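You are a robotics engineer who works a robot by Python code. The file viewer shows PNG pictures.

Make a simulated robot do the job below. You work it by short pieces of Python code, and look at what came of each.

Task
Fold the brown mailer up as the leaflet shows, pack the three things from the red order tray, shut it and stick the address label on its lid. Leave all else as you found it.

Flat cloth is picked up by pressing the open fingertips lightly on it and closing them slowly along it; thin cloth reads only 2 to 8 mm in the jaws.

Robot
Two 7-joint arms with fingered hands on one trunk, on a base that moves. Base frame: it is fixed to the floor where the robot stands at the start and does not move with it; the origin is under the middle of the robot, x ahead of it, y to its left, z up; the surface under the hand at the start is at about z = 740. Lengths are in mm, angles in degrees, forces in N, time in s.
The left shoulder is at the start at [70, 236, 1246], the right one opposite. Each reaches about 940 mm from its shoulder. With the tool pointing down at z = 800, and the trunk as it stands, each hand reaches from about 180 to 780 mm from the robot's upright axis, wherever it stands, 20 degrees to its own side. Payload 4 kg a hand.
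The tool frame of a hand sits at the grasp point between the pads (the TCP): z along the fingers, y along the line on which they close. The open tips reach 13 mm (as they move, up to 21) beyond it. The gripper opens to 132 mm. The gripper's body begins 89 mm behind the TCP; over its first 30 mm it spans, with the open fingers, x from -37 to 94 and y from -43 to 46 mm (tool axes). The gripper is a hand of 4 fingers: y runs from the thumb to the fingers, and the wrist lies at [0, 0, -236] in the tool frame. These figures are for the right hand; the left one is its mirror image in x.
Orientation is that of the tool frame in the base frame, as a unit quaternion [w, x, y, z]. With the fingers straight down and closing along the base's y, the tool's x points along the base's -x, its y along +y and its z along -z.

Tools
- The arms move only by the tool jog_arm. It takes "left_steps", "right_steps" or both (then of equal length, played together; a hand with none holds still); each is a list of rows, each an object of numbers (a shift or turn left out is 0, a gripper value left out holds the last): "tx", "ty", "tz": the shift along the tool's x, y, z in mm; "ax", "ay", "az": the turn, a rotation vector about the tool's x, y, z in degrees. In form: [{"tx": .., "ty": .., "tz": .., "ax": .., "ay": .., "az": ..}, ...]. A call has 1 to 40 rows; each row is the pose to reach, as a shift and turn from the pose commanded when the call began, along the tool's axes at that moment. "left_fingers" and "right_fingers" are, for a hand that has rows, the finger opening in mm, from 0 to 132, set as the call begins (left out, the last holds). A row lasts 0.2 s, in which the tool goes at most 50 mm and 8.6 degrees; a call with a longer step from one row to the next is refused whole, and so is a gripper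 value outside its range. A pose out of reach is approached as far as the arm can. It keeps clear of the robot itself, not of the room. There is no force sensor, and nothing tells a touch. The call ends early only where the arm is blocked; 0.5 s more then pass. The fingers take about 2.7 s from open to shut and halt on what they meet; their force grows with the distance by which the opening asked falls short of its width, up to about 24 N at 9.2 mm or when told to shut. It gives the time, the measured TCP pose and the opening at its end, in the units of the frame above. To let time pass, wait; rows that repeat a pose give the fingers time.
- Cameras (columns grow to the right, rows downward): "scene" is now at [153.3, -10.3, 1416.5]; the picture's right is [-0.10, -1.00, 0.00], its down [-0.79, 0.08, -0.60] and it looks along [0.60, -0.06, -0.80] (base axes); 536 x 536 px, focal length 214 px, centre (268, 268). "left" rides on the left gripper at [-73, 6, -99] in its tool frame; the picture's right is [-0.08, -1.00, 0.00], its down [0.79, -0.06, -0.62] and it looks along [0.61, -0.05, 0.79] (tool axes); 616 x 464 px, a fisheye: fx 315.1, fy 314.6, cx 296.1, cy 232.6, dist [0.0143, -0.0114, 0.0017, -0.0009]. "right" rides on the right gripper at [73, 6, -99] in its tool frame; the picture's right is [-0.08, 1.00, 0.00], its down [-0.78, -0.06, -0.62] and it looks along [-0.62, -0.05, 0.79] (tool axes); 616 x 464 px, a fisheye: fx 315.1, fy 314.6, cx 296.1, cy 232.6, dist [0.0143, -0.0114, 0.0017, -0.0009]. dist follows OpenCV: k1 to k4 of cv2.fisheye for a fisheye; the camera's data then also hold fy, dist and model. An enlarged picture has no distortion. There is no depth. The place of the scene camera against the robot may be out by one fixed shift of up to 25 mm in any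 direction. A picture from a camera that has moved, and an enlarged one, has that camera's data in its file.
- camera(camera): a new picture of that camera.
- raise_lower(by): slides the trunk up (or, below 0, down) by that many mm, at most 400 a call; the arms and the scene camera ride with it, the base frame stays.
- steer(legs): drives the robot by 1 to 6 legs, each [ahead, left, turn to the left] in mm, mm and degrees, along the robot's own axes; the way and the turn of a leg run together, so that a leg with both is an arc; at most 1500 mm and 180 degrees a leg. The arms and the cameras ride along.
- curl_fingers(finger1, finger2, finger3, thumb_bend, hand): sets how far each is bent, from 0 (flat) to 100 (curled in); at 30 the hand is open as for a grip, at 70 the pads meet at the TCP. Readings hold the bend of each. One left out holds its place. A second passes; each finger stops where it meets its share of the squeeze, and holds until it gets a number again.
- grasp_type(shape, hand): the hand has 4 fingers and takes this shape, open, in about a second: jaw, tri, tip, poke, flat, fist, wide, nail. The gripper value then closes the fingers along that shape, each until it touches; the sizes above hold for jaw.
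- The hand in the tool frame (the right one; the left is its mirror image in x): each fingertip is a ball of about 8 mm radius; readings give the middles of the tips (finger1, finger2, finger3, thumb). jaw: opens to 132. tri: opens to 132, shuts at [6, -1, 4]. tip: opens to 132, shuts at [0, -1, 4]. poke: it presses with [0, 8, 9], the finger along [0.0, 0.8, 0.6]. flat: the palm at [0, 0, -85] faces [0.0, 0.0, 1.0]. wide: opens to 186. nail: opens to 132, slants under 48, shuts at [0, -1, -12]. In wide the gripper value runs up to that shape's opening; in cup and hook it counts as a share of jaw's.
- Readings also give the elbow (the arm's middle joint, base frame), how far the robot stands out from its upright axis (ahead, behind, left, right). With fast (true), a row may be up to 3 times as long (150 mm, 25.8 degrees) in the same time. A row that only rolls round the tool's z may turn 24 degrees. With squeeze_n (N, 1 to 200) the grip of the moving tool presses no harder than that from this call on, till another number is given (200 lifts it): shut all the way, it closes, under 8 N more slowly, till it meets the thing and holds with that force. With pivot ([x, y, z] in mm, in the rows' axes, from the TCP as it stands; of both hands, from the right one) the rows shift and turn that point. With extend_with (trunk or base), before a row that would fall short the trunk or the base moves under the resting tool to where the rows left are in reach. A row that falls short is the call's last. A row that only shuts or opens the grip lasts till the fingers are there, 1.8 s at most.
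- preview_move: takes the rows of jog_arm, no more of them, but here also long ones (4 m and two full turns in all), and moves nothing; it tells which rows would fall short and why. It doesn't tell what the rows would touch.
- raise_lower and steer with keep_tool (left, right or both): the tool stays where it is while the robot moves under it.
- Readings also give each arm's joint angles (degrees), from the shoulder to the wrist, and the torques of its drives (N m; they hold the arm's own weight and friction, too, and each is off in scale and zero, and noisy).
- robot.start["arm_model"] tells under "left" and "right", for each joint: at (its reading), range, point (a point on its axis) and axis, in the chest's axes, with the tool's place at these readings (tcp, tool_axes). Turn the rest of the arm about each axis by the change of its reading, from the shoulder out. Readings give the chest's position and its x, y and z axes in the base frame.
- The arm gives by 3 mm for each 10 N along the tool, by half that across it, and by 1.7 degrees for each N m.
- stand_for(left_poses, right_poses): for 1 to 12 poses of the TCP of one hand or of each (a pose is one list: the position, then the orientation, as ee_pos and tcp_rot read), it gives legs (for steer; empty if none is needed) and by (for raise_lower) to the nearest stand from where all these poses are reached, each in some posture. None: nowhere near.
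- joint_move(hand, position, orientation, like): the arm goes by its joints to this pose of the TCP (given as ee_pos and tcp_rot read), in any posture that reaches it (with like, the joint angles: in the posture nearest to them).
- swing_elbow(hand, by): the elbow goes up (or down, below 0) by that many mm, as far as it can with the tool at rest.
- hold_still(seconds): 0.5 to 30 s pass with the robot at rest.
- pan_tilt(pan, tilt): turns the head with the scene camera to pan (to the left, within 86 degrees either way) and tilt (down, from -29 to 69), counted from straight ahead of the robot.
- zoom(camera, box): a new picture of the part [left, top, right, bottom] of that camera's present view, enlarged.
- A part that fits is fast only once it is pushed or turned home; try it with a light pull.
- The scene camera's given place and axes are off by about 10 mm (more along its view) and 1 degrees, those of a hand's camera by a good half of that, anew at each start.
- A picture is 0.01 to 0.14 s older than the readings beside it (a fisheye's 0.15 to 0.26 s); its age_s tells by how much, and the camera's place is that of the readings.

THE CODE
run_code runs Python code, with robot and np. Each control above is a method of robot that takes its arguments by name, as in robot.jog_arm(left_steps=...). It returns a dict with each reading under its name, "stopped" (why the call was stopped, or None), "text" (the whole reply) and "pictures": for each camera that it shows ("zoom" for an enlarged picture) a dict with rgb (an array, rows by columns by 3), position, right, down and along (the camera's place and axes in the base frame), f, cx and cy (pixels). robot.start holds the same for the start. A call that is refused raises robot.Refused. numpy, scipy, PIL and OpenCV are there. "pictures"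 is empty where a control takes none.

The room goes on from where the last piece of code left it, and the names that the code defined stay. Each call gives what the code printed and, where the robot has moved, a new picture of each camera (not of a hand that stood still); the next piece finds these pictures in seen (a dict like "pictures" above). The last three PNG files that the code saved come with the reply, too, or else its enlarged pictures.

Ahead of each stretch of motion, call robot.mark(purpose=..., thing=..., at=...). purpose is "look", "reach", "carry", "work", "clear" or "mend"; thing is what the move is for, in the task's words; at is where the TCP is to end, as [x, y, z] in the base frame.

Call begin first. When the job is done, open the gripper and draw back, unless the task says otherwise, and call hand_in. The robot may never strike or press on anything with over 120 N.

Request:
begin()

```text
The code runs in /workdir/runs/start0.
clock: 0.0
left_ee_pos: [440.4, 202.0, 1020.5]
left_tcp_rot: [-0.001, 0.0, 1.0, 0.0]
left_gripper_width: 131.8
left_shape: jaw
left_bend: [30.0, 30.0, 30.0, 30.0]
left_fingertips: [[-22.4, 73.4, 5.2], [0.0, 74.6, 5.3], [22.7, 73.5, 5.0], [0.2, -76.4, 3.7]]
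left_joint angles: [115.5, 45.2, -104.1, 123.6, -83.7, 17.0, -102.9]
left_joint torques: [18.15, -2.72, 8.53, -1.67, 0.04, -0.02, -0.15]
left_elbow: [314.2, 463.3, 1353.6]
right_ee_pos: [567.0, -335.1, 977.5]
right_tcp_rot: [0.0, 0.0, 1.0, 0.0]
right_gripper_width: 131.9
right_shape: jaw
right_bend: [30.0, 30.0, 30.0, 30.0]
right_fingertips: [[23.2, 74.1, 4.9], [-0.1, 74.4, 5.2], [-22.3, 73.5, 4.6], [-0.4, -75.8, 4.3]]
right_joint angles: [108.5, 48.0, -110.1, 90.0, -83.8, 12.2, 40.5]
right_joint torques: [20.66, -2.7, 8.06, -1.32, -0.04, 0.1, -0.02]
right_elbow: [313.3, -474.4, 1318.0]
trunk travel left (down, up): [-725.0, 215.0]
robot x, y, heading: [-0.9, -1.8, 0.2]
stands out: [620.0, 288.0, 534.0, 554.0]
chest position: [4.0, -1.0, 1245.9]
chest axes: [[1.0, 0.0, -0.0036], [0.0, 1.0, 0.0003], [0.0036, -0.0003, 1.0]]
head pan, tilt: [-5.7, 52.7]
at 0 s; pictures: scene, right, left
```

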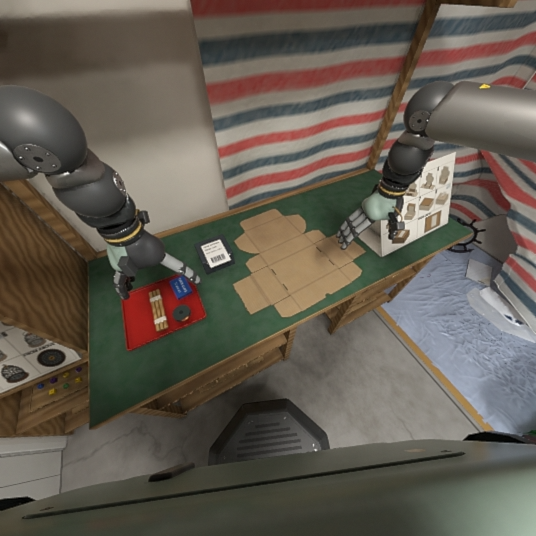

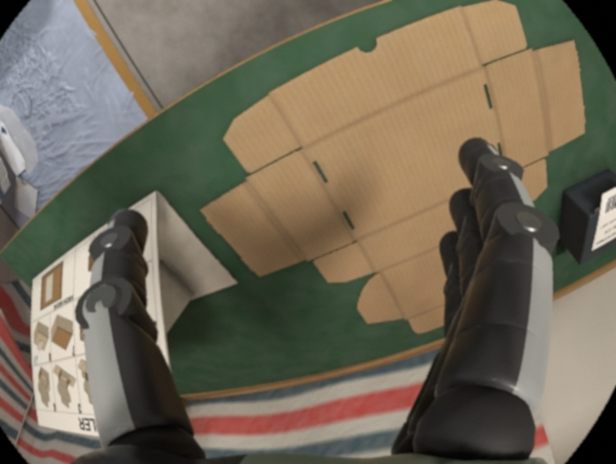

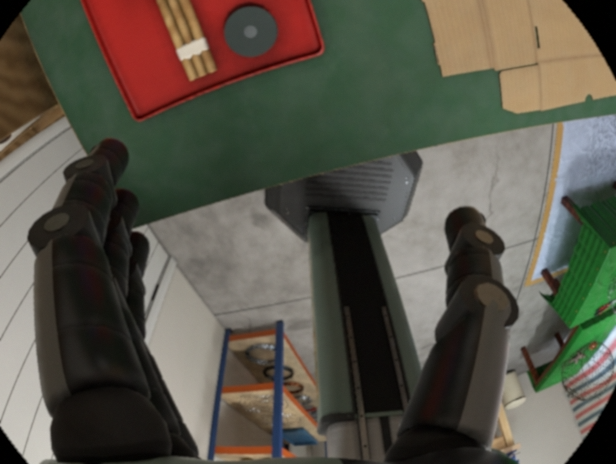

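```python
from PIL import Image
import cv2, json
print(robot.start.keys())
def save(p,name): Image.fromarray(p['rgb']).save(name)
z=robot.zoom(camera='scene',box=[360,145,470,255]); p=z['pictures']['zoom']; save(p,'leaf0.png'); print(p['rgb'].shape, {k:v for k,v in p.items() if k!='rgb'})
z2=robot.zoom(camera='scene',box=[225,190,370,335]); save(z2['pictures']['zoom'],'box0.png')
z3=robot.zoom(camera='scene',box=[110,225,245,360]); save(z3['pictures']['zoom'],'tray0.png')
print(z['text'])
print(json.dumps(robot.start['arm_model']))
```

```text
dict_keys(['stopped', 'text', 'clock', 'left_ee_pos', 'left_tcp_rot', 'left_gripper_width', 'left_shape', 'left_bend', 'left_fingertips', 'left_joint angles', 'left_joint torques', 'left_elbow', 'right_ee_pos', 'right_tcp_rot', 'right_gripper_width', 'right_shape', 'right_bend', 'right_fingertips', 'right_joint angles', 'right_joint torques', 'right_elbow', 'trunk travel left (down, up)', 'robot x, y, heading', 'stands out', 'chest position', 'chest axes', 'head pan, tilt', 'pictures', 'arm_model'])
(536, 536, 3) {'position': array([ 153.3,  -10.3, 1416.5]), 'right': array([-9.920e-02, -9.951e-01,  1.000e-04]), 'down': array([-0.7939,  0.0791, -0.6029]), 'along': array([ 0.5999, -0.0599, -0.7979]), 'f': 1045.1, 'cx': -448.3, 'cy': 599.3, 'age_s': 0.023}
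4.87 times; it has an f, cx and cy of its own
{"left": {"at": [115.51, 45.23, -104.15, 123.58, -83.71, 16.99, -102.89], "range": [[-66.0, 170.0], [-23.0, 147.0], [-147.0, 147.0], [2.0, 144.0], [-84.0, 84.0], [-115.0, 115.0], [-172.0, 172.0]], "point": [[65.5, 162.6, 0.5], [65.5, 235.9, 0.4], [131.6, 309.9, 32.3], [308.6, 461.1, 109.0], [409.1, 198.4, 89.4], [431.9, 203.5, 14.5], [432.2, 203.5, -40.5]], "axis": [[0.0, -1.0, 0.0003], [-0.434, 0.0003, 0.9009], [-0.6345, -0.71, -0.3054], [0.2645, 0.1718, -0.9489], [-0.9303, -0.2139, -0.2981], [-0.2236, 0.9747, -0.0014], [-0.0063, 0.0, 1.0]], "slides": [false, false, false, false, false, false, false], "tcp": [433.4, 203.5, -221.8], "tool_axes": [[-1.0, -0.0005, -0.0063], [-0.0005, 1.0, 0.0], [0.0063, 0.0, -1.0]]}, "right": {"at": [108.53, 48.03, -110.13, 90.01, -83.76, 12.17, 40.52], "range": [[-66.0, 170.0], [-23.0, 147.0], [-147.0, 147.0], [2.0, 144.0], [-84.0, 84.0], [-115.0, 115.0], [-172.0, 172.0]], "point": [[65.5, -161.9, 0.6], [65.5, -235.1, 0.6], [131.5, -312.6, 23.0], [309.7, -473.7, 72.1], [545.7, -321.1, 50.2], [556.9, -333.7, -26.4], [557.2, -333.7, -81.4]], "axis": [[0.0, -1.0, 0.0003], [0.3212, -0.0003, -0.947], [0.6333, -0.7435, 0.215], [-0.0592, 0.2305, 0.9713], [0.6334, -0.7433, 0.215], [0.7605, 0.6493, 0.0041], [0.0059, -0.0006, -1.0]], "slides": [false, false, false, false, false, false, false], "tcp": [558.3, -333.8, -262.7], "tool_axes": [[-1.0, 0.0005, -0.0059], [0.0005, 1.0, -0.0006], [0.0059, -0.0006, -1.0]]}}
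at 0 s; pictures: leaf0.png, box0.png, tray0.png
```

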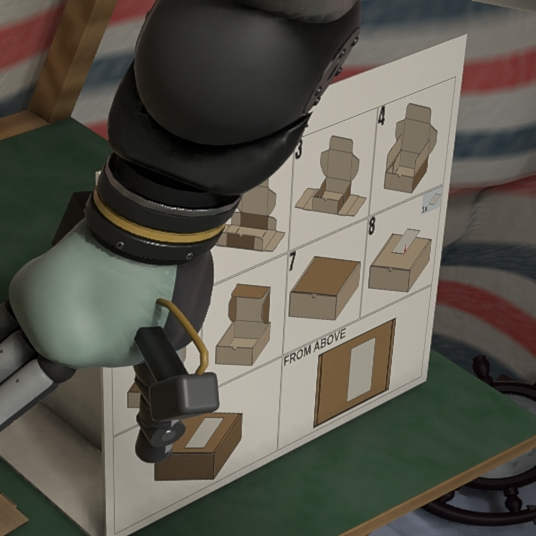

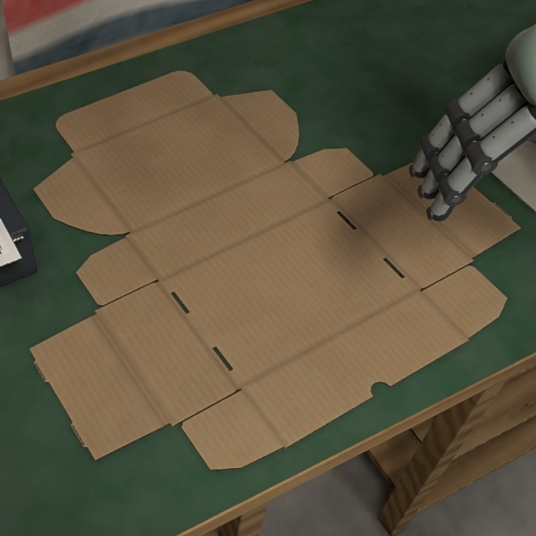

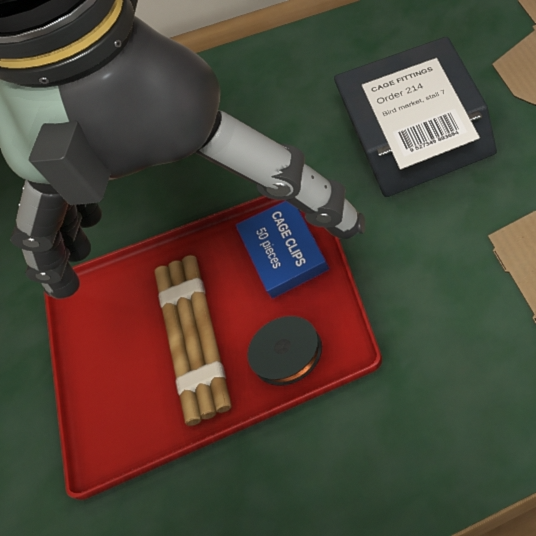

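```python
z=robot.zoom(camera='right',box=[10,200,190,450]); p=z['pictures']['zoom']; Image.fromarray(p['rgb']).rotate(180).save('a.png'); print(p['rgb'].shape,z['text'])
z=robot.zoom(camera='scene',box=[400,150,460,210]); save(z['pictures']['zoom'],'b.png'); print(z['text'])
z=robot.zoom(camera='scene',box=[375,185,455,255]); save(z['pictures']['zoom'],'c.png')
```

```text
(616, 616, 3) 0.85 times; it has an f, cx and cy of its own
8.93 times; it has an f, cx and cy of its own
at 0 s; pictures: a.png, b.png, c.png
```

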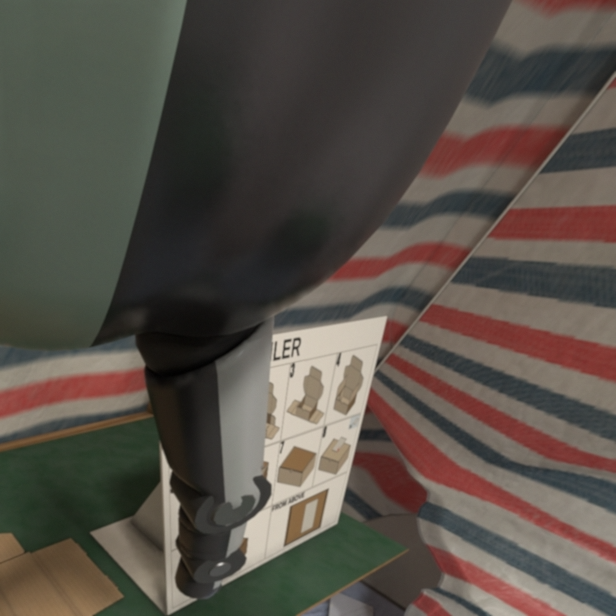

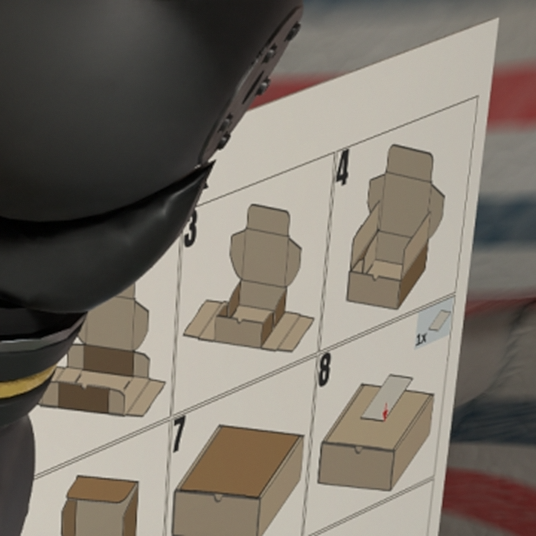

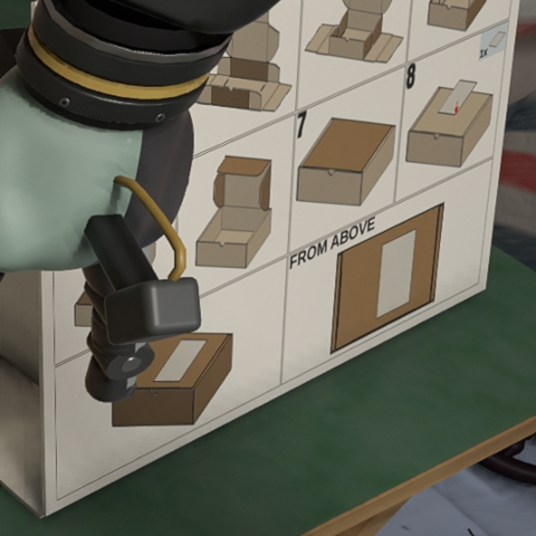

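```python
from scipy.spatial.transform import Rotation as Rot
import pickle
def ray(p,u,v):
    if 'dist' in p and p.get('dist') is not None:
        K=np.array([[p['f'],0,p['cx']],[0,p.get('fy',p['f']),p['cy']],[0,0,1.]])
        xy=cv2.fisheye.undistortPoints(np.array([[[u,v]]],float),K,np.array(p['dist'],float))[0,0]
    else: xy=((u-p['cx'])/p['f'],(v-p['cy'])/p['f'])
    d=np.array(p['along'])+xy[0]*np.array(p['right'])+xy[1]*np.array(p['down'])
    return np.array(p['position'],float),d/np.linalg.norm(d)
def bp(p,u,v,z=740):
    o,d=ray(p,u,v); return o+d*(z-o[2])/d[2]
def proj(p,X):
    X=np.atleast_2d(np.array(X,float))-np.array(p['position'])
    c=np.stack([X@np.array(p['right']),X@np.array(p['down']),X@np.array(p['along'])],1)
    if 'dist' in p and p.get('dist') is not None:
        r=np.hypot(c[:,0],c[:,1]); th=np.arctan2(r,c[:,2]); k=p['dist']
        td=th*(1+k[0]*th**2+k[1]*th**4+k[2]*th**6+k[3]*th**8)
        return np.stack([p['f']*td*c[:,0]/r+p['cx'],p.get('fy',p['f'])*td*c[:,1]/r+p['cy']],1)
    return np.stack([p['f']*c[:,0]/c[:,2]+p['cx'],p['f']*c[:,1]/c[:,2]+p['cy']],1)
S0=robot.start['pictures']
print({k:v for k,v in S0['right'].items() if k!='rgb'})
zb=z2['pictures']['zoom']; zt=z3['pictures']['zoom']
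pts={'floor BL':(158,281),'floor BR':(331,198),'floor FR':(421,290),'floor FL':(241,390),'slotL1':(180,301),'slotL2':(222,358),'slotR1':(346,220),'slotR2':(393,268),
'frontwall L':(286,447),'frontwall R':(468,340),'notch':(380,388),'backL':(126,235),'backR':(287,161),'lidL':(73,154),'lidR':(216,95),'sideL a':(30,348),'sideL b':(96,459),'sideLc a':(95,313),'sideLc b':(170,425),'table edge1':(185,535),'table edge2':(535,356)}
for k,(u,v) in pts.items(): print(k,bp(zb,u,v).round(1))
za=robot.zoom(camera='right',box=[190,0,616,400]); save(za['pictures']['zoom'],'a.png')
za2=robot.zoom(camera='right',box=[190,80,400,290]); save(za2['pictures']['zoom'],'b.png')
za3=robot.zoom(camera='right',box=[430,0,616,190]); save(za3['pictures']['zoom'],'c.png')
```

```text
{'position': array([ 493. , -329.9, 1077.4]), 'right': array([7.870e-02, 9.969e-01, 7.000e-04]), 'down': array([ 0.7861, -0.0625,  0.615 ]), 'along': array([ 0.6131, -0.0478, -0.7886]), 'f': 315.1, 'cx': 296.1, 'cy': 232.6, 'fy': 314.6, 'dist': array([ 0.0143, -0.0114,  0.0017, -0.0009]), 'model': 'fisheye', 'age_s': 0.241}
floor BL [671.8 -61.  740. ]
floor BR [ 773.8 -274.5  740. ]
floor FR [ 631.9 -339.2  740. ]
floor FL [ 530.3 -128.3  740. ]
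slotL1 [643.  -81.5 740. ]
slotL2 [ 568.5 -115.3  740. ]
slotR1 [ 738.2 -283.7  740. ]
slotR2 [ 664.2 -317.8  740. ]
frontwall L [ 466.4 -160.2  740. ]
frontwall R [ 565.  -367.9  740. ]
notch [ 519.1 -263.8  740. ]
backL [740.5 -31.6 740. ]
backR [ 839.7 -235.4  740. ]
lidL [877.8  23.4 740. ]
lidR [ 970.6 -167.   740. ]
sideL a [599.5  76.3 740. ]
sideL b [471.9  16.1 740. ]
sideLc a [636.4   8.7 740. ]
sideLc b [499.6 -55.4 740. ]
table edge1 [393.3 -56.9 740. ]
table edge2 [ 539.7 -428.5  740. ]
at 0 s; pictures: a.png, b.png, c.png
```

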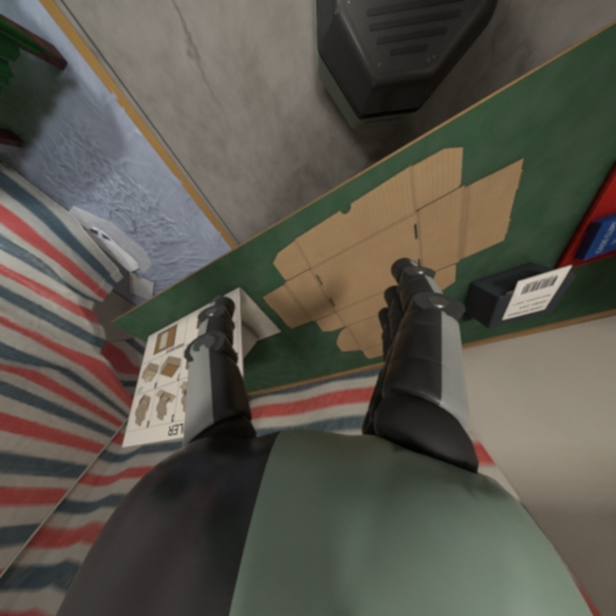

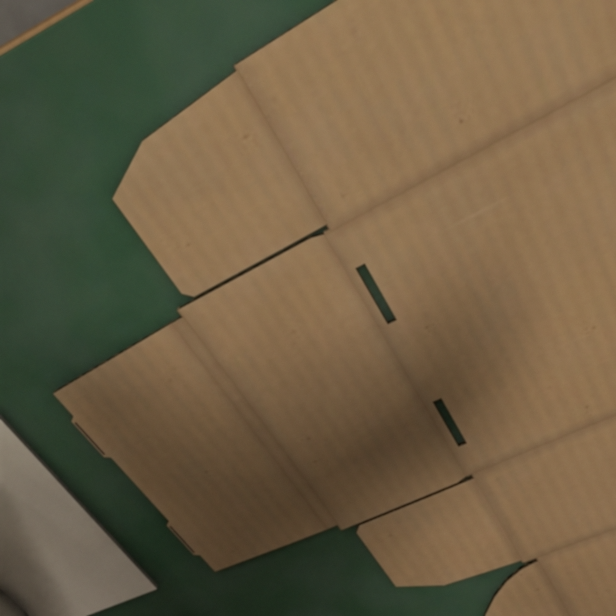

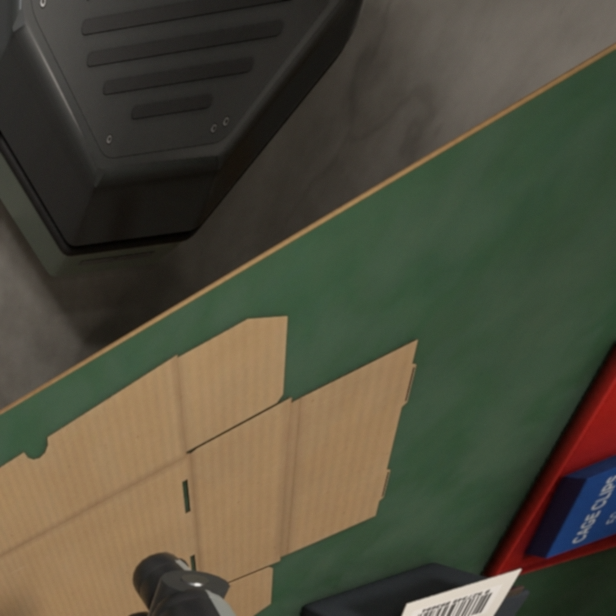

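```python
def tri(obs):
    A=np.zeros((3,3));b=np.zeros(3);rs=[]
    for p,u,v in obs:
        o,d=ray(p,u,v); M=np.eye(3)-np.outer(d,d); A+=M;b+=M@o; rs.append((o,M))
    X=np.linalg.solve(A,b); return X,[round(float(np.linalg.norm(M@(X-o))),1) for o,M in rs]
r2=za2['pictures']['zoom']; r3=za3['pictures']['zoom']
for nm,obs in {'slotR2':[(zb,393,268),(r2,376,293)],'slotR1':[(zb,346,220),(r2,450,422)],'notch':[(zb,380,383),(r3,36,459)],'sideLb':[(zb,96,459),(r3,416,341)],'slotL2':[(zb,222,358),(r3,186,496)]}.items():
    print(nm,tri(obs),[bp(*o).round(1) for o in obs])
def ortho(p,c,ang,w,h,s,z=740):
    # top-down view: image up = heading ang; c centre; s mm/px
    a=np.radians(ang); f=np.array([np.cos(a),np.sin(a)]); r=np.array([np.sin(a),-np.cos(a)])
    jj,ii=np.meshgrid(np.arange(w),np.arange(h))
    XY=np.array(c)[None,None,:2]+((jj-w/2)*s)[...,None]*r+((h/2-ii)*s)[...,None]*f
    X=np.concatenate([XY,np.full((h,w,1),z)],2).reshape(-1,3)
    uv=proj(p,X).reshape(h,w,2).astype(np.float32)
    return cv2.remap(p['rgb'],uv[...,0],uv[...,1],cv2.INTER_CUBIC)
def grid(im,s,step=50):
    im=im.copy();h,w=im.shape[:2]
    for k in range(-30,31):
        x=int(round(w/2+k*step/s)); y=int(round(h/2-k*step/s))
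        if 0<=x<w: cv2.line(im,(x,0),(x,8),(255,255,0),1); cv2.putText(im,str(k*step),(x-12,20),0,0.35,(255,255,0),1)
        if 0<=y<h: cv2.line(im,(0,y),(8,y),(255,255,0),1); cv2.putText(im,str(k*step),(10,y+4),0,0.35,(255,255,0),1)
        for m in range(-30,31):
            y2=int(round(h/2-m*step/s))
            if 0<=x<w and 0<=y2<h: cv2.circle(im,(x,y2),1,(0,255,255),-1)
    return im
Image.fromarray(grid(ortho(zb,[652,-200],25.3,1200,1200,0.6),0.6)).save('a.png')
Image.fromarray(grid(ortho(S0['right'],[652,-200],25.3,1200,1200,0.6),0.6)).save('b.png')
Image.fromarray(grid(ortho(S0['scene'],[652,-200],25.3,1200,900,1.6),1.6,100)).save('c.png')
```

```text
slotR2 (array([ 660.98615312, -314.69598223,  746.24251666]), [1.3, 1.3]) [array([ 664.2, -317.8,  740. ]), array([ 665.5, -313.9,  740. ])]
slotR1 (array([ 732.54911342, -280.30858283,  748.51915932]), [1.3, 1.3]) [array([ 738.2, -283.7,  740. ]), array([ 740.4, -278.6,  740. ])]
notch (array([ 523.79571395, -261.17130095,  746.54957441]), [3.2, 3.2]) [array([ 524.6, -265.3,  740. ]), array([ 527. , -257.8,  740. ])]
sideLb (array([471.27508187,  17.06088138, 747.24313118]), [2.8, 2.8]) [array([471.9,  16.1, 740. ]), array([473.1,  27.1, 740. ])]
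slotL2 (array([ 566.42998093, -113.76329764,  746.26160199]), [1.7, 1.7]) [array([ 568.5, -115.3,  740. ]), array([ 569.4, -108.5,  740. ])]
at 0 s; pictures: a.png, b.png, c.png
```

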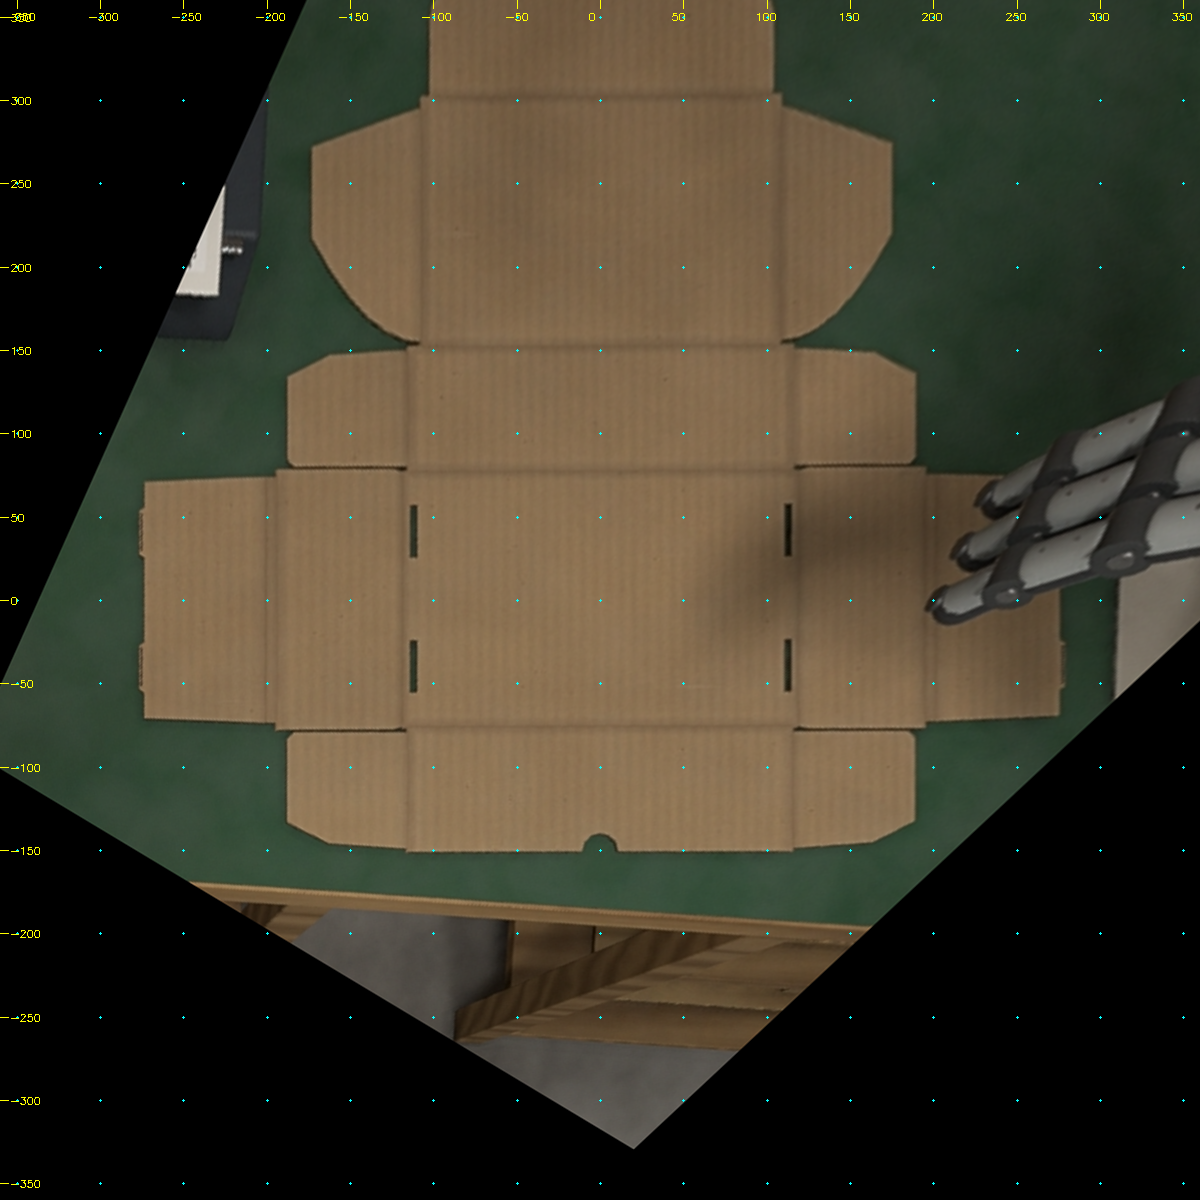

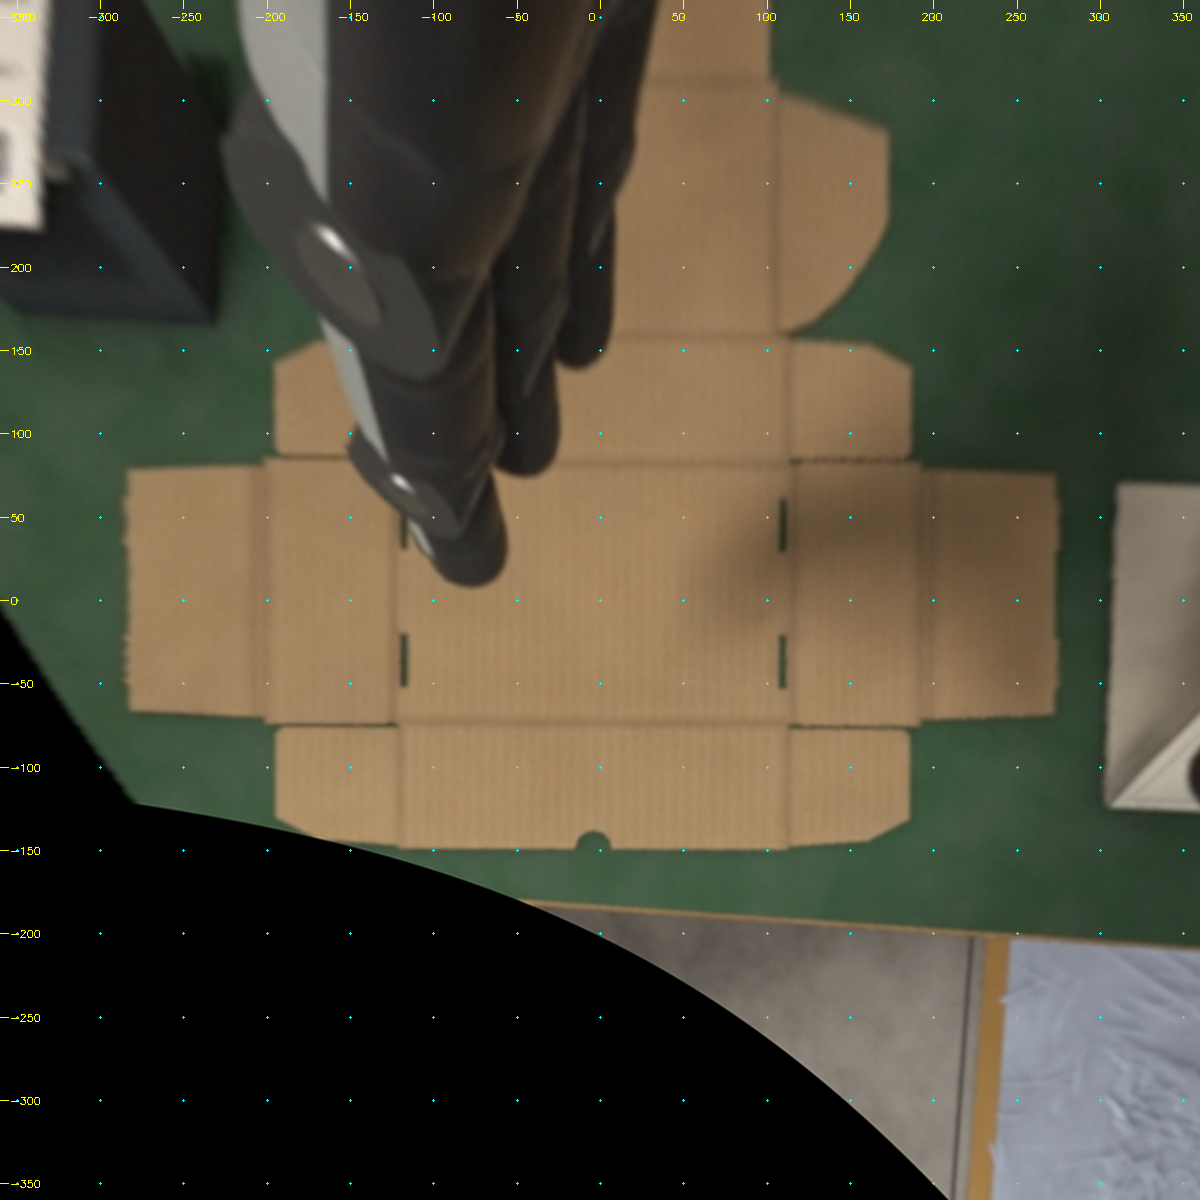

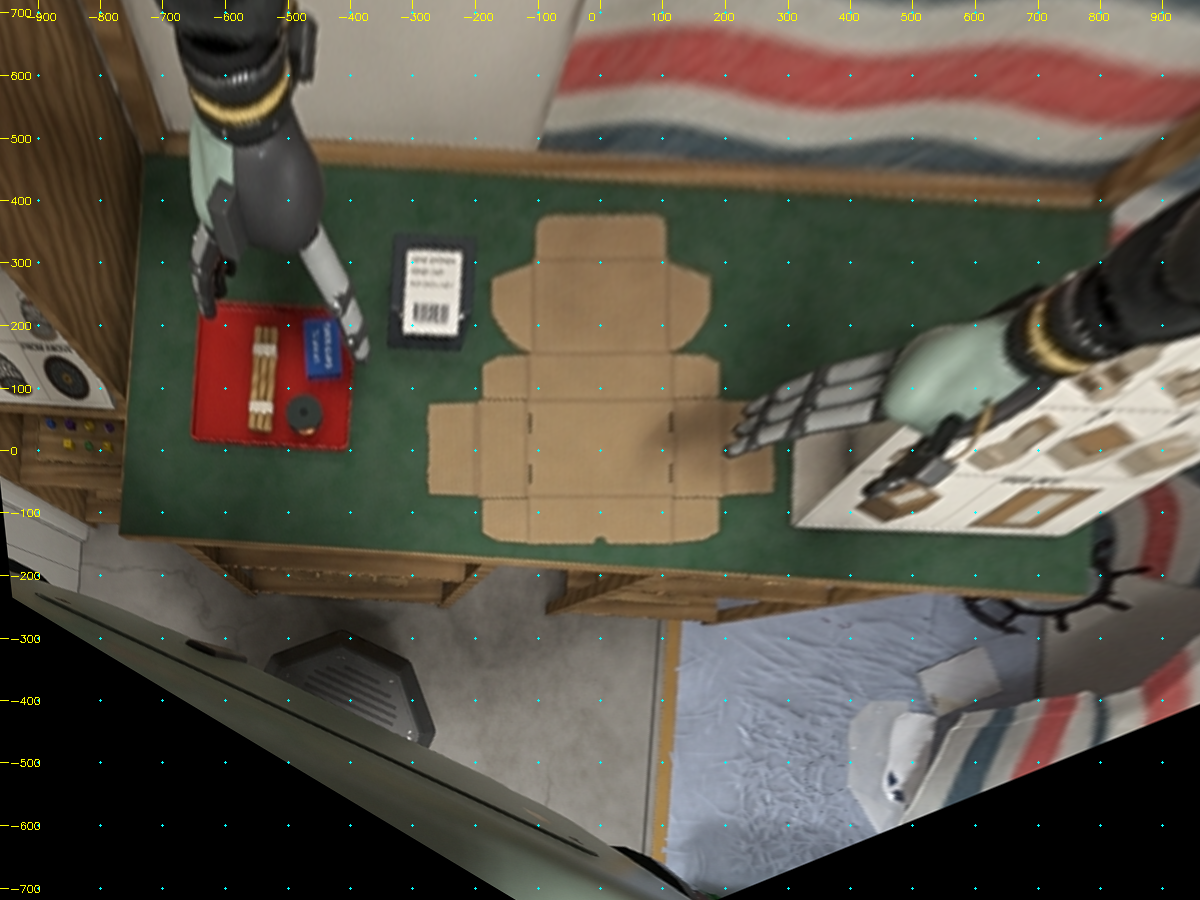

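```python
z=robot.zoom(camera='scene',box=[200,230,536,500]); save(z['pictures']['zoom'],'a.png'); zf=z['pictures']['zoom']
z=robot.zoom(camera='scene',box=[228,262,292,326]); save(z['pictures']['zoom'],'b.png')
z=robot.zoom(camera='scene',box=[185,225,245,285]); save(z['pictures']['zoom'],'c.png'); zlab=z['pictures']['zoom']
sc=S0['scene']
for nm,(u,v,zz) in {'rug corner':(378,312,0),'rug edge':(490,430,0),'leg1':(333,333,0),'leg2':(290,360,0),'leg3':(186,412,0),'wheel':(468,235,0),'thing':(500,305,0),'base front':(262,400,250),'base r':(328,435,250),'leaf bl':(382,255,740),'leaf br':(447,223,740)}.items(): print(nm,bp(sc,u,v,zz).round(0))
```

```text
rug corner [ 747. -862.    0.]
rug edge [   38. -1175.     0.]
leg1 [ 629. -498.    0.]
leg2 [ 487. -182.    0.]
leg3 [277. 430.   0.]
wheel [ 1418. -2019.     0.]
thing [  712. -1774.     0.]
base front [267.   6. 250.]
base r [ 111. -265.  250.]
leaf bl [ 682. -538.  740.]
leaf br [ 842. -924.  740.]
at 0 s; pictures: a.png, b.png, c.png
```

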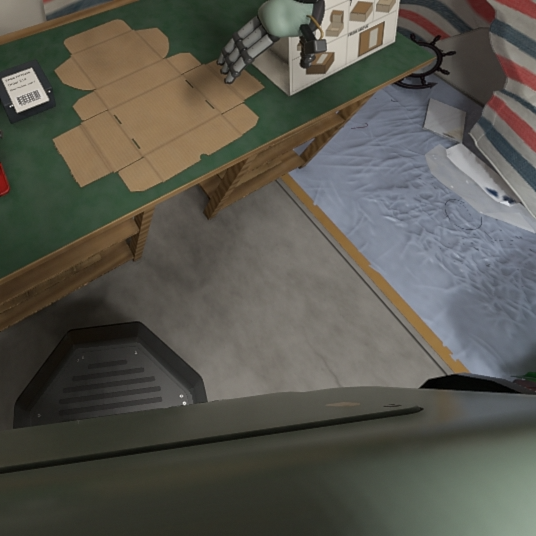

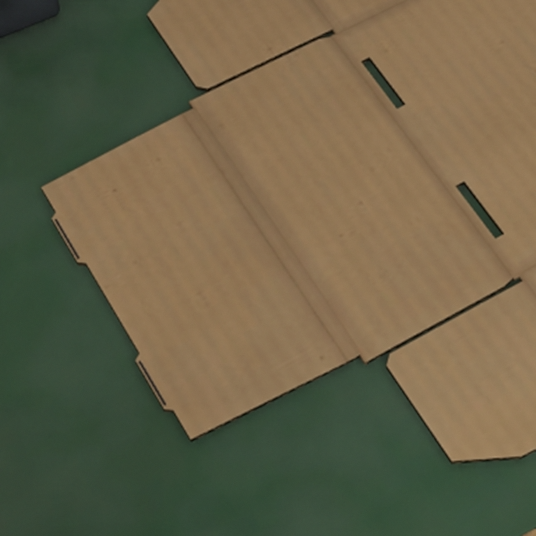

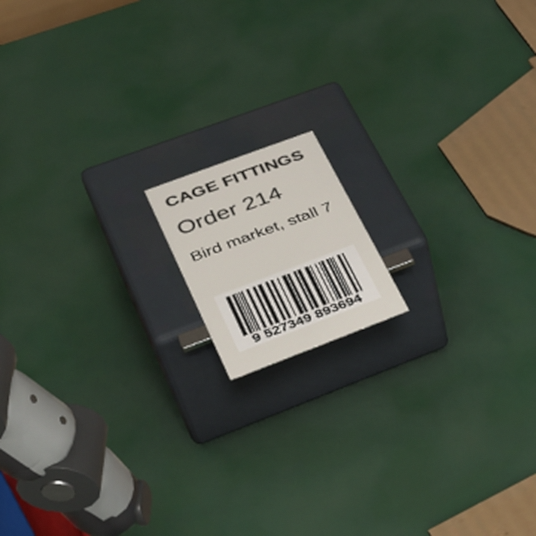

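```python
z=robot.zoom(camera='scene',box=[165,250,210,295]); save(z['pictures']['zoom'],'a.png')
z=robot.zoom(camera='left',box=[420,185,540,335]); save(z['pictures']['zoom'],'b.png')
z=robot.zoom(camera='left',box=[20,125,170,275]); save(z['pictures']['zoom'],'c.png')
```

```text
at 0 s; pictures: a.png, b.png, c.png
```

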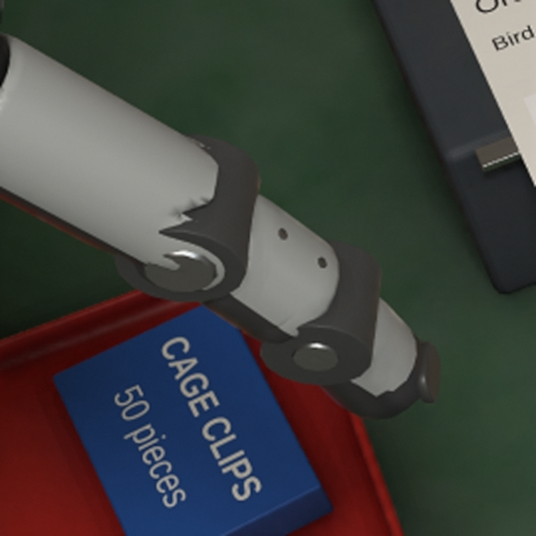

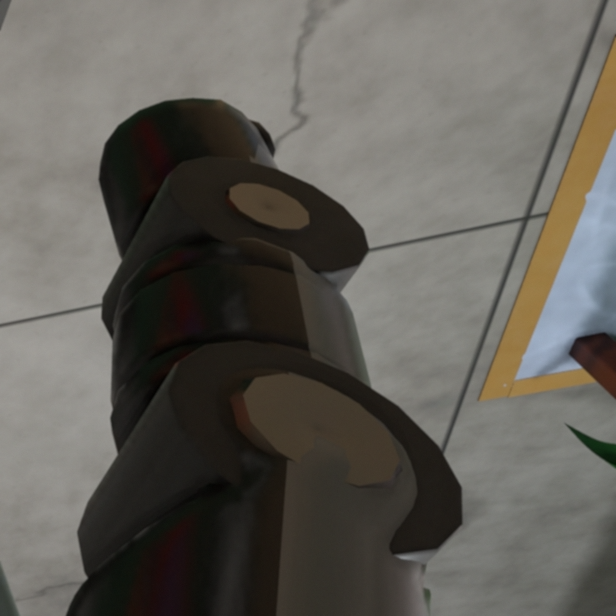

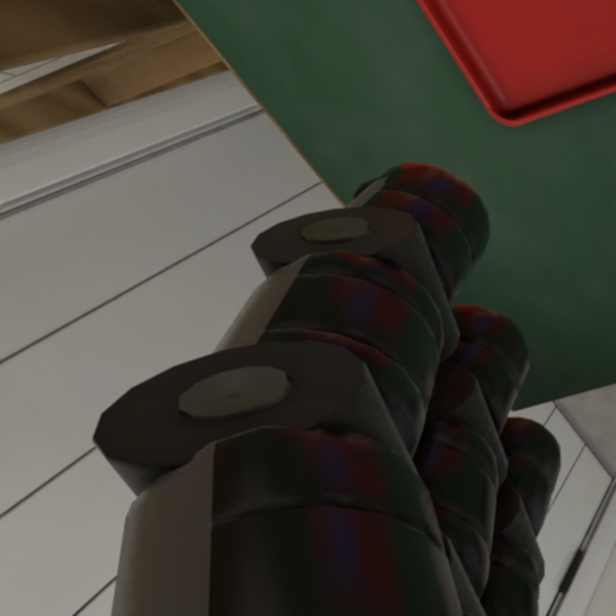

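```python
from scipy.optimize import least_squares
AM=robot.start['arm_model']
def q2R(q): return Rot.from_quat([q[1],q[2],q[3],q[0]]).as_matrix()
def R2q(R):
    q=Rot.from_matrix(R).as_quat(); return [float(q[3]),float(q[0]),float(q[1]),float(q[2])]
def fk(h,q,full=False):
    m=AM[h]; R=np.eye(3); t=np.zeros(3); pts=[]
    for i in range(7):
        a=np.array(m['axis'][i]); a/=np.linalg.norm(a); p=np.array(m['point'][i])
        pts.append(R@p+t)
        Ri=Rot.from_rotvec(a*np.radians(q[i]-m['at'][i])).as_matrix()
        t=R@(p-Ri@p)+t; R=R@Ri
    P=R@np.array(m['tcp'])+t; Rt=R@np.array(m['tool_axes']).T
    return (P,Rt,np.array(pts)) if full else (P,Rt)
def ik(h,P,R,q0=None,w=0.02):
    m=AM[h]; rg=np.array(m['range']); q0=np.array(m['at'] if q0 is None else q0,float); mid=rg.mean(1); half=(rg[:,1]-rg[:,0])/2
    q0=np.clip(q0,rg[:,0]+.1,rg[:,1]-.1)
    def f(q):
        p,r=fk(h,q); return np.r_[p-P,np.degrees(Rot.from_matrix(r@R.T).as_rotvec())*3,((q-mid)/half)**3*1.0]
    s=least_squares(f,q0,bounds=(rg[:,0],rg[:,1]),max_nfev=60); e=f(s.x)
    return s.x,np.linalg.norm(e[:3]),np.linalg.norm(e[3:6])/3
# box frame
C0=np.array([650.,-198,740]); H0=25.3
def frame(H):
    a=np.radians(H); return np.array([[np.sin(a),np.cos(a),0],[-np.cos(a),np.sin(a),0],[0,0,1.]])
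B0=frame(H0)
def tob(X): return (np.array(X)-C0)@B0
zl=robot.zoom(camera='scene',box=[360,145,470,255])['pictures']['zoom']
rp=S0['right']
zr=robot.zoom(camera='right',box=[10,200,190,450])['pictures']['zoom']
X,e=tri([(zl,467,34),(zr,615-388,615-317)]); print('leaf top right',tob(X).round(),e)
X,e=tri([(zl,108,535),(zr,615-168,615-614)]); print('leaf bottom left',tob(X).round(),e)
X,e=tri([(zl,427,380),(zr,615-338,615-521)]); print('leaf bottom right',tob(X).round(),e)
X,e=tri([(zlab,409,311),(r3,521,570)]); print('label front right',tob(X).round(),e)
for u,v in [(409,311),(231,380),(145,190),(313,131)]: print('label',tob(bp(zlab,u,v,X[2])).round())
for u,v in [(448,345),(200,443)]: print('disp',tob(bp(zlab,u,v,740)).round())
def Rtool(z,y):
    z=np.array(z,float); z/=np.linalg.norm(z); y=np.array(y,float); y-=z*(y@z); y/=np.linalg.norm(y); return np.stack([np.cross(y,z),y,z],1)
Bc=frame(0)
tests={'front scoop fingers':([0,-150,10],[0,.7,-.7],[0,-1,0]),'front vert thumb out':([0,-150,10],[0,0,-1],[0,1,0]),'front vert fingers out':([0,-150,10],[0,0,-1],[0,-1,0]),
'floor vert':([0,0,10],[0,0,-1],[-1,0,0]),'floor vert thumb in':([110,0,10],[0,0,-1],[1,0,0]),'side tilt':([165,0,30],[-.7,0,-.7],[0,1,0]),'side tilt2':([165,0,30],[-.7,0,-.7],[1,0,0]),'tuck':([110,330,10],[0,.4,-.9],[1,0,0]),'tuck vert':([110,330,10],[0,0,-1],[1,0,0]),'lid top':([0,76,280],[0,.7,-.7],[0,1,0]),'label':([0,170,80],[0,1,-.2],[0,0,1])}
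for D,zc in [(520,1246),(520,1350),(600,1300)]:
    print('D',D,zc)
    for k,(p,zz,yy) in tests.items():
        P=Bc@np.array(p,float)+[D,0,740-zc]; R=Bc@Rtool(zz,yy)
        q,ep,er=ik('right',P,R); print('  ',k,q.round(),round(ep,1),round(er,1),'elbow',fk('right',q,True)[2][3].round()+[0,0,zc])
```

```text
leaf top right [746.  13. 262.] [1.5, 1.5]
leaf bottom left [ 275. -133.   46.] [0.2, 0.2]
leaf bottom right [ 750. -136.   -5.] [0.0, 0.0]
label front right [-257.   78.  126.] [2.2, 2.2]
label [-256.   81.  126.]
label [-325.   84.  126.]
label [-318.  189.  126.]
label [-249.  185.  126.]
disp [-220.  156.    0.]
disp [-336.  162.    0.]
D 520 1246
   front scoop fingers [  44.   19. -104.  115.  -40.  -98.  -37.] 0.0 0.0 elbow [ 297. -321. 1001.]
   front vert thumb out [ 62.  14. -91. 100. -84. -27. 172.] 4.0 2.8 elbow [ 369. -291. 1085.]
   front vert fingers out [  83.    7. -118.  104.  -63.  -13.    6.] 0.0 0.0 elbow [ 410. -248. 1192.]
   floor vert [  82.    4. -114.   73.  -65.   -1.   71.] 0.0 0.0 elbow [ 409. -229. 1186.]
   floor vert thumb in [  16.    0.  -25.   90.   26. -107.   89.] 0.0 0.0 elbow [ 192. -225.  922.]
   side tilt [ 54.  50. -78.  81. -51.  22. 116.] 0.0 0.0 elbow [ 271. -481. 1108.]
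   side tilt2 [  69.   51. -103.   84.  -34.   28. -144.] 0.0 0.0 elbow [ 291. -484. 1152.]
   tuck [ 61.  -8. -11.  10.  -0. -41. 104.] 26.4 7.1 elbow [ 380. -179. 1107.]
   tuck vert [ 63.  -8.  -4.  10.  -0. -54.  99.] 56.7 19.7 elbow [ 387. -184. 1122.]
   lid top [ 92.  18. -89. 107. -84. -41. 172.] 8.7 6.0 elbow [ 405. -313. 1259.]
   label [ 38.   9. -88.  68.  58. -40.  42.] 0.0 0.0 elbow [ 280. -257.  972.]
D 520 1350
   front scoop fingers [  53.    6. -127.   96.  -37.  -85.  -16.] 0.0 0.0 elbow [ 332. -246. 1126.]
   front vert thumb out [ 53.  11. -96.  85. -72. -34. 160.] 0.0 0.0 elbow [ 342. -273. 1141.]
   front vert fingers out [  62.    9. -110.   87.  -64.  -26.  -13.] 0.0 0.0 elbow [ 369. -259. 1181.]
   floor vert [  65.   -0. -106.   52.  -63.  -10.   53.] 0.0 0.0 elbow [ 377. -203. 1196.]
   floor vert thumb in [ 14.  -3. -12.  75. -18. -89. 121.] 0.0 0.0 elbow [ 179. -211. 1022.]
   side tilt [ 47.  39. -78.  60. -49.  25. 103.] 0.0 0.0 elbow [ 283. -429. 1159.]
   side tilt2 [  62.   40. -112.   66.  -21.   34. -145.] 0.0 0.0 elbow [ 313. -435. 1207.]
   tuck [ 53.  -7. -13.  10.  -0. -28. 105.] 65.4 11.7 elbow [ 358. -184. 1167.]
   tuck vert [ 55.  -8.  -5.  10.  -0. -42.  99.] 88.0 24.2 elbow [ 367. -187. 1182.]
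   lid top [ 76.  14. -89. 101. -84. -58. 172.] 1.2 0.8 elbow [ 400. -291. 1269.]
   label [ 32.  -5. -85.  35.  52. -22.  56.] 0.0 0.0 elbow [ 249. -177. 1060.]
D 600 1300
   front scoop fingers [  58.   13. -117.   99.  -37.  -80.  -28.] 0.0 0.0 elbow [ 351. -284. 1107.]
   front vert thumb out [  67.    9. -101.   79.  -71.  -20.  159.] 0.0 0.0 elbow [ 383. -257. 1158.]
   front vert fingers out [  73.    7. -112.   81.  -64.  -13.  -15.] 0.0 0.0 elbow [ 396. -246. 1190.]
   floor vert [  72.  -12. -120.   29.  -62.   13.   49.] 0.0 0.0 elbow [ 379. -135. 1185.]
   floor vert thumb in [ 65.  -7. -51.   2. -66. -40. 172.] 10.5 5.8 elbow [ 384. -172. 1173.]
   side tilt [ 61.  30. -90.  44. -51.  37. 105.] 0.0 0.0 elbow [ 343. -382. 1148.]
   side tilt2 [  70.   32. -116.   54.  -23.   44. -140.] 0.0 0.0 elbow [ 350. -397. 1181.]
   tuck [ 57.  -7. -10.  10.  -0. -27. 103.] 100.8 17.2 elbow [ 372. -188. 1140.]
   tuck vert [ 60.  -7.  -4.  10.  -0. -39.  98.] 119.9 30.9 elbow [ 379. -190. 1154.]
   lid top [ 84.  13. -89.  89. -74. -48. 157.] 0.0 0.0 elbow [ 409. -285. 1267.]
   label [ 44.  -6. -95.  29.  40. -31.  73.] 0.0 0.0 elbow [ 303. -170. 1054.]
at 0 s; pictures: 017_zoom.png, 018_zoom.png
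```

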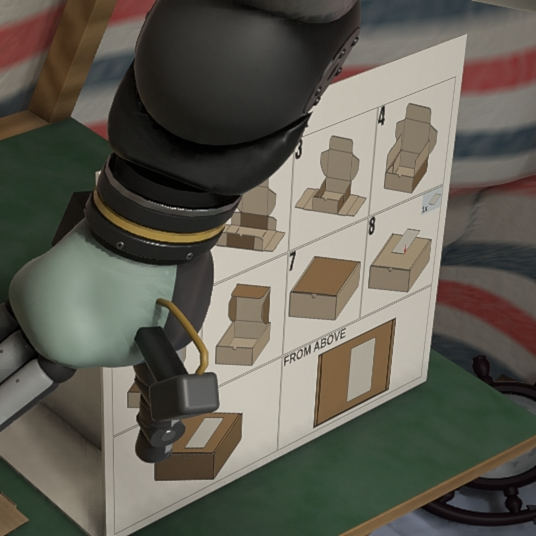

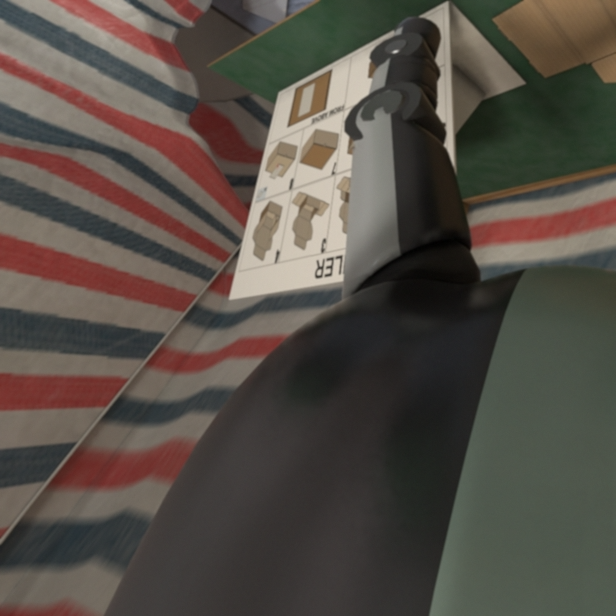

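```python
from scipy.spatial.transform import Slerp
from scipy.interpolate import PchipInterpolator, CubicSpline
from scipy.spatial.transform import RotationSpline
ST=dict(robot.start); CMD={}; LOG=[]
def meas(h,r=None):
    r=r or ST; return np.array(r[h+'_ee_pos'],float),q2R(r[h+'_tcp_rot'])
def sync(*hs):
    for h in hs or ('left','right'): CMD[h]=meas(h)
sync()
def upd(r):
    for k,v in r.items():
        if k!='pictures': ST[k]=v
    return r
def tips(h,r=None):
    r=r or ST; P,R=meas(h,r); return P+np.array(r[h+'_fingertips'])@R.T
def rel(h,poses):
    P0,R0=CMD[h]; rows=[]
    for P,R in poses:
        t=R0.T@(P-P0); a=np.degrees(Rot.from_matrix(R0.T@R).as_rotvec())
        rows.append(dict(tx=float(t[0]),ty=float(t[1]),tz=float(t[2]),ax=float(a[0]),ay=float(a[1]),az=float(a[2])))
    return rows
def path(start,wps,smooth=True):
    # wps: list of (P,R,nrows); returns poses, one for each row
    ts=np.cumsum([0]+[w[2] for w in wps]); Ps=np.array([start[0]]+[w[0] for w in wps],float); Rs=Rot.from_matrix(np.array([start[1]]+[w[1] for w in wps]))
    t=np.arange(1,ts[-1]+1)
    P=PchipInterpolator(ts,Ps)(t) if smooth and len(wps)>1 else np.stack([np.interp(t,ts,Ps[:,i]) for i in range(3)],1)
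    R=Slerp(ts,Rs)(t).as_matrix()
    return list(zip(P,R))
def steps(h,poses):
    pr=CMD[h]; ml=ma=0
    for p in poses:
        ml=max(ml,np.linalg.norm(p[0]-pr[0])); ma=max(ma,np.degrees(Rot.from_matrix(pr[1].T@p[1]).magnitude())); pr=p
    return round(ml,1),round(ma,1)
def pad(L,R):
    n=max(len(L or []),len(R or []))
    return [None if x is None else list(x)+[x[-1]]*(n-len(x)) for x in (L,R)]
def pv(L=None,R=None):
    L,R=pad(L,R); kw={}
    if L: kw['left_steps']=rel('left',L); print('L steps',len(L),steps('left',L))
    if R: kw['right_steps']=rel('right',R); print('R steps',len(R),steps('right',R))
    r=robot.preview_move(**kw); print(r['text'][:900]); return r
def jog(L=None,R=None,lf=None,rf=None,quiet=False,**kw):
    L,R=pad(L,R)
    if L: kw['left_steps']=rel('left',L)
    if R: kw['right_steps']=rel('right',R)
    if lf is not None: kw['left_fingers']=lf
    if rf is not None: kw['right_fingers']=rf
    r=upd(robot.jog_arm(**kw))
    if L: CMD['left']=L[-1]
    if R: CMD['right']=R[-1]
    if r['stopped']: print('STOPPED',r['stopped'],r['text'][:400])
    for h,x in (('left',L),('right',R)):
        if x and not quiet: rep(h)
    return r
def rep(h):
    P,R=meas(h); e=(P-CMD[h][0])@B0; ea=np.degrees(Rot.from_matrix(R@CMD[h][1].T).as_rotvec())@B0
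    print(h,'tcp',tob(P).round(1),'err',e.round(1),'rot err',ea.round(1),'open',ST[h+'_gripper_width'],'q',np.round(ST[h+'_joint angles']).astype(int).tolist(),'\n    tips',tob(tips(h)).round(1).tolist(),'bend',ST[h+'_bend'])
def W(p): return C0+B0@np.array(p,float)
def WR(z,y): return B0@Rtool(z,y)
Rr=Bc@Rtool([0,0,-1],[0,-1,0])
Rp=path(CMD['right'],[(np.array([355.,-90,880]),Rr,12)])
r=pv(R=Rp); print(r.keys())
```

```text
R steps 12 (np.float64(28.2), np.float64(7.5))
every row is in reach
right fingertips at the last pose, as now bent (base frame): [[278.0, -112.0, 877.0], [278.0, -89.0, 877.0], [278.0, -66.0, 877.0], [427.0, -89.0, 878.0]]
dict_keys(['stopped', 'text', 'every row is in reach', 'right fingertips at the last pose, as now bent (base frame)', 'pictures'])
at 0 s; pictures: scene
```

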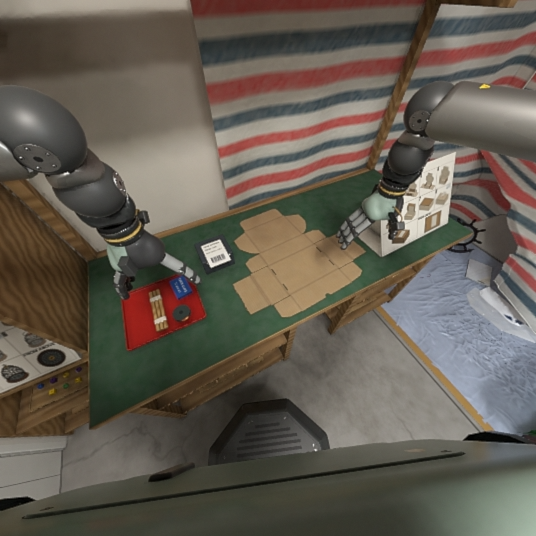

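```python
robot.mark(purpose='reach',thing='front wall of the brown mailer',at=W([60,-165,140]).tolist())
upd(robot.grasp_type(shape='nail',hand='right'))
r=jog(R=Rp,rf=40)
P1=r['pictures']
zleaf=robot.zoom(camera='scene',box=[360,145,470,260])['pictures']['zoom']; save(zleaf,'a.png')
r=upd(robot.steer(legs=[[80,-421,25.1]])); print(r['text']); sync(); rep('right'); rep('left')
```

```text
right tcp [-223.9 -221.8  140.3] err [-0.2 -1.3  0.3] rot err [-0.2 -0.1 -0.2] open 39.3 q [104, 22, -117, 131, -65, -3, 15] 
    tips [[-246.7, -323.0, 151.4], [-236.0, -247.5, 151.0], [-288.0, -303.6, 151.9], [-210.3, -194.4, 152.8]] bend [1.0, 62.0, 1.0, 43.0]
clock: 7.1
left_ee_pos: [478.4, -9.0, 1020.6]
left_tcp_rot: [-0.001, -0.217, 0.976, -0.002]
left_gripper_width: 131.8
left_shape: jaw
left_bend: [30.0, 30.0, 30.0, 30.0]
left_fingertips: [[-22.4, 73.4, 5.2], [0.0, 74.6, 5.3], [22.7, 73.5, 5.0], [0.2, -76.4, 3.7]]
left_joint angles: [115.5, 45.1, -104.1, 123.5, -83.8, 17.1, -102.9]
left_joint torques: [17.75, -3.07, 8.06, -2.36, 0.15, -0.05, -0.21]
left_elbow: [255.3, 168.2, 1353.6]
right_ee_pos: [523.6, -311.1, 880.5]
right_tcp_rot: [0.003, 0.843, -0.538, 0.001]
right_gripper_width: 39.3
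right_shape: nail
right_bend: [1.0, 62.0, 1.0, 43.0]
right_fingertips: [[22.9, 101.2, -10.7], [0.1, 28.5, -10.6], [-22.7, 101.4, -11.4], [0.5, -30.5, -12.6]]
right_joint angles: [104.6, 22.3, -116.9, 130.8, -65.3, -3.1, 14.8]
right_joint torques: [18.41, -0.17, 6.15, -0.05, -0.09, 0.18, 0.06]
right_elbow: [669.2, -521.7, 1314.3]
trunk travel left (down, up): [-725.0, 215.0]
robot x, y, heading: [167.0, -377.7, 24.9]
stands out: [541.0, 288.0, 536.0, 415.0]
chest position: [169.0, -377.2, 1247.2]
chest axes: [[0.906, 0.4232, -0.0031], [-0.4232, 0.906, -0.0018], [0.002, 0.003, 1.0]]
head pan, tilt: [-5.7, 52.7]
right tcp [  48.2 -162.6  140.5] err [0. 0. 0.] rot err [0. 0. 0.] open 39.3 q [105, 22, -117, 131, -65, -3, 15] 
    tips [[70.4, -263.9, 151.7], [48.1, -191.1, 151.2], [24.8, -263.8, 152.2], [48.9, -132.1, 153.0]] bend [1.0, 62.0, 1.0, 43.0]
left tcp [-244.2  -74.4  280.6] err [0. 0. 0.] rot err [0. 0. 0.] open 131.8 q [116, 45, -104, 124, -84, 17, -103] 
    tips [[-317.5, -51.7, 275.1], [-318.8, -74.1, 275.0], [-317.8, -96.8, 275.4], [-167.8, -74.9, 277.2]] bend [30.0, 30.0, 30.0, 30.0]
at 7 s; pictures: scene, right, left, a.png
```

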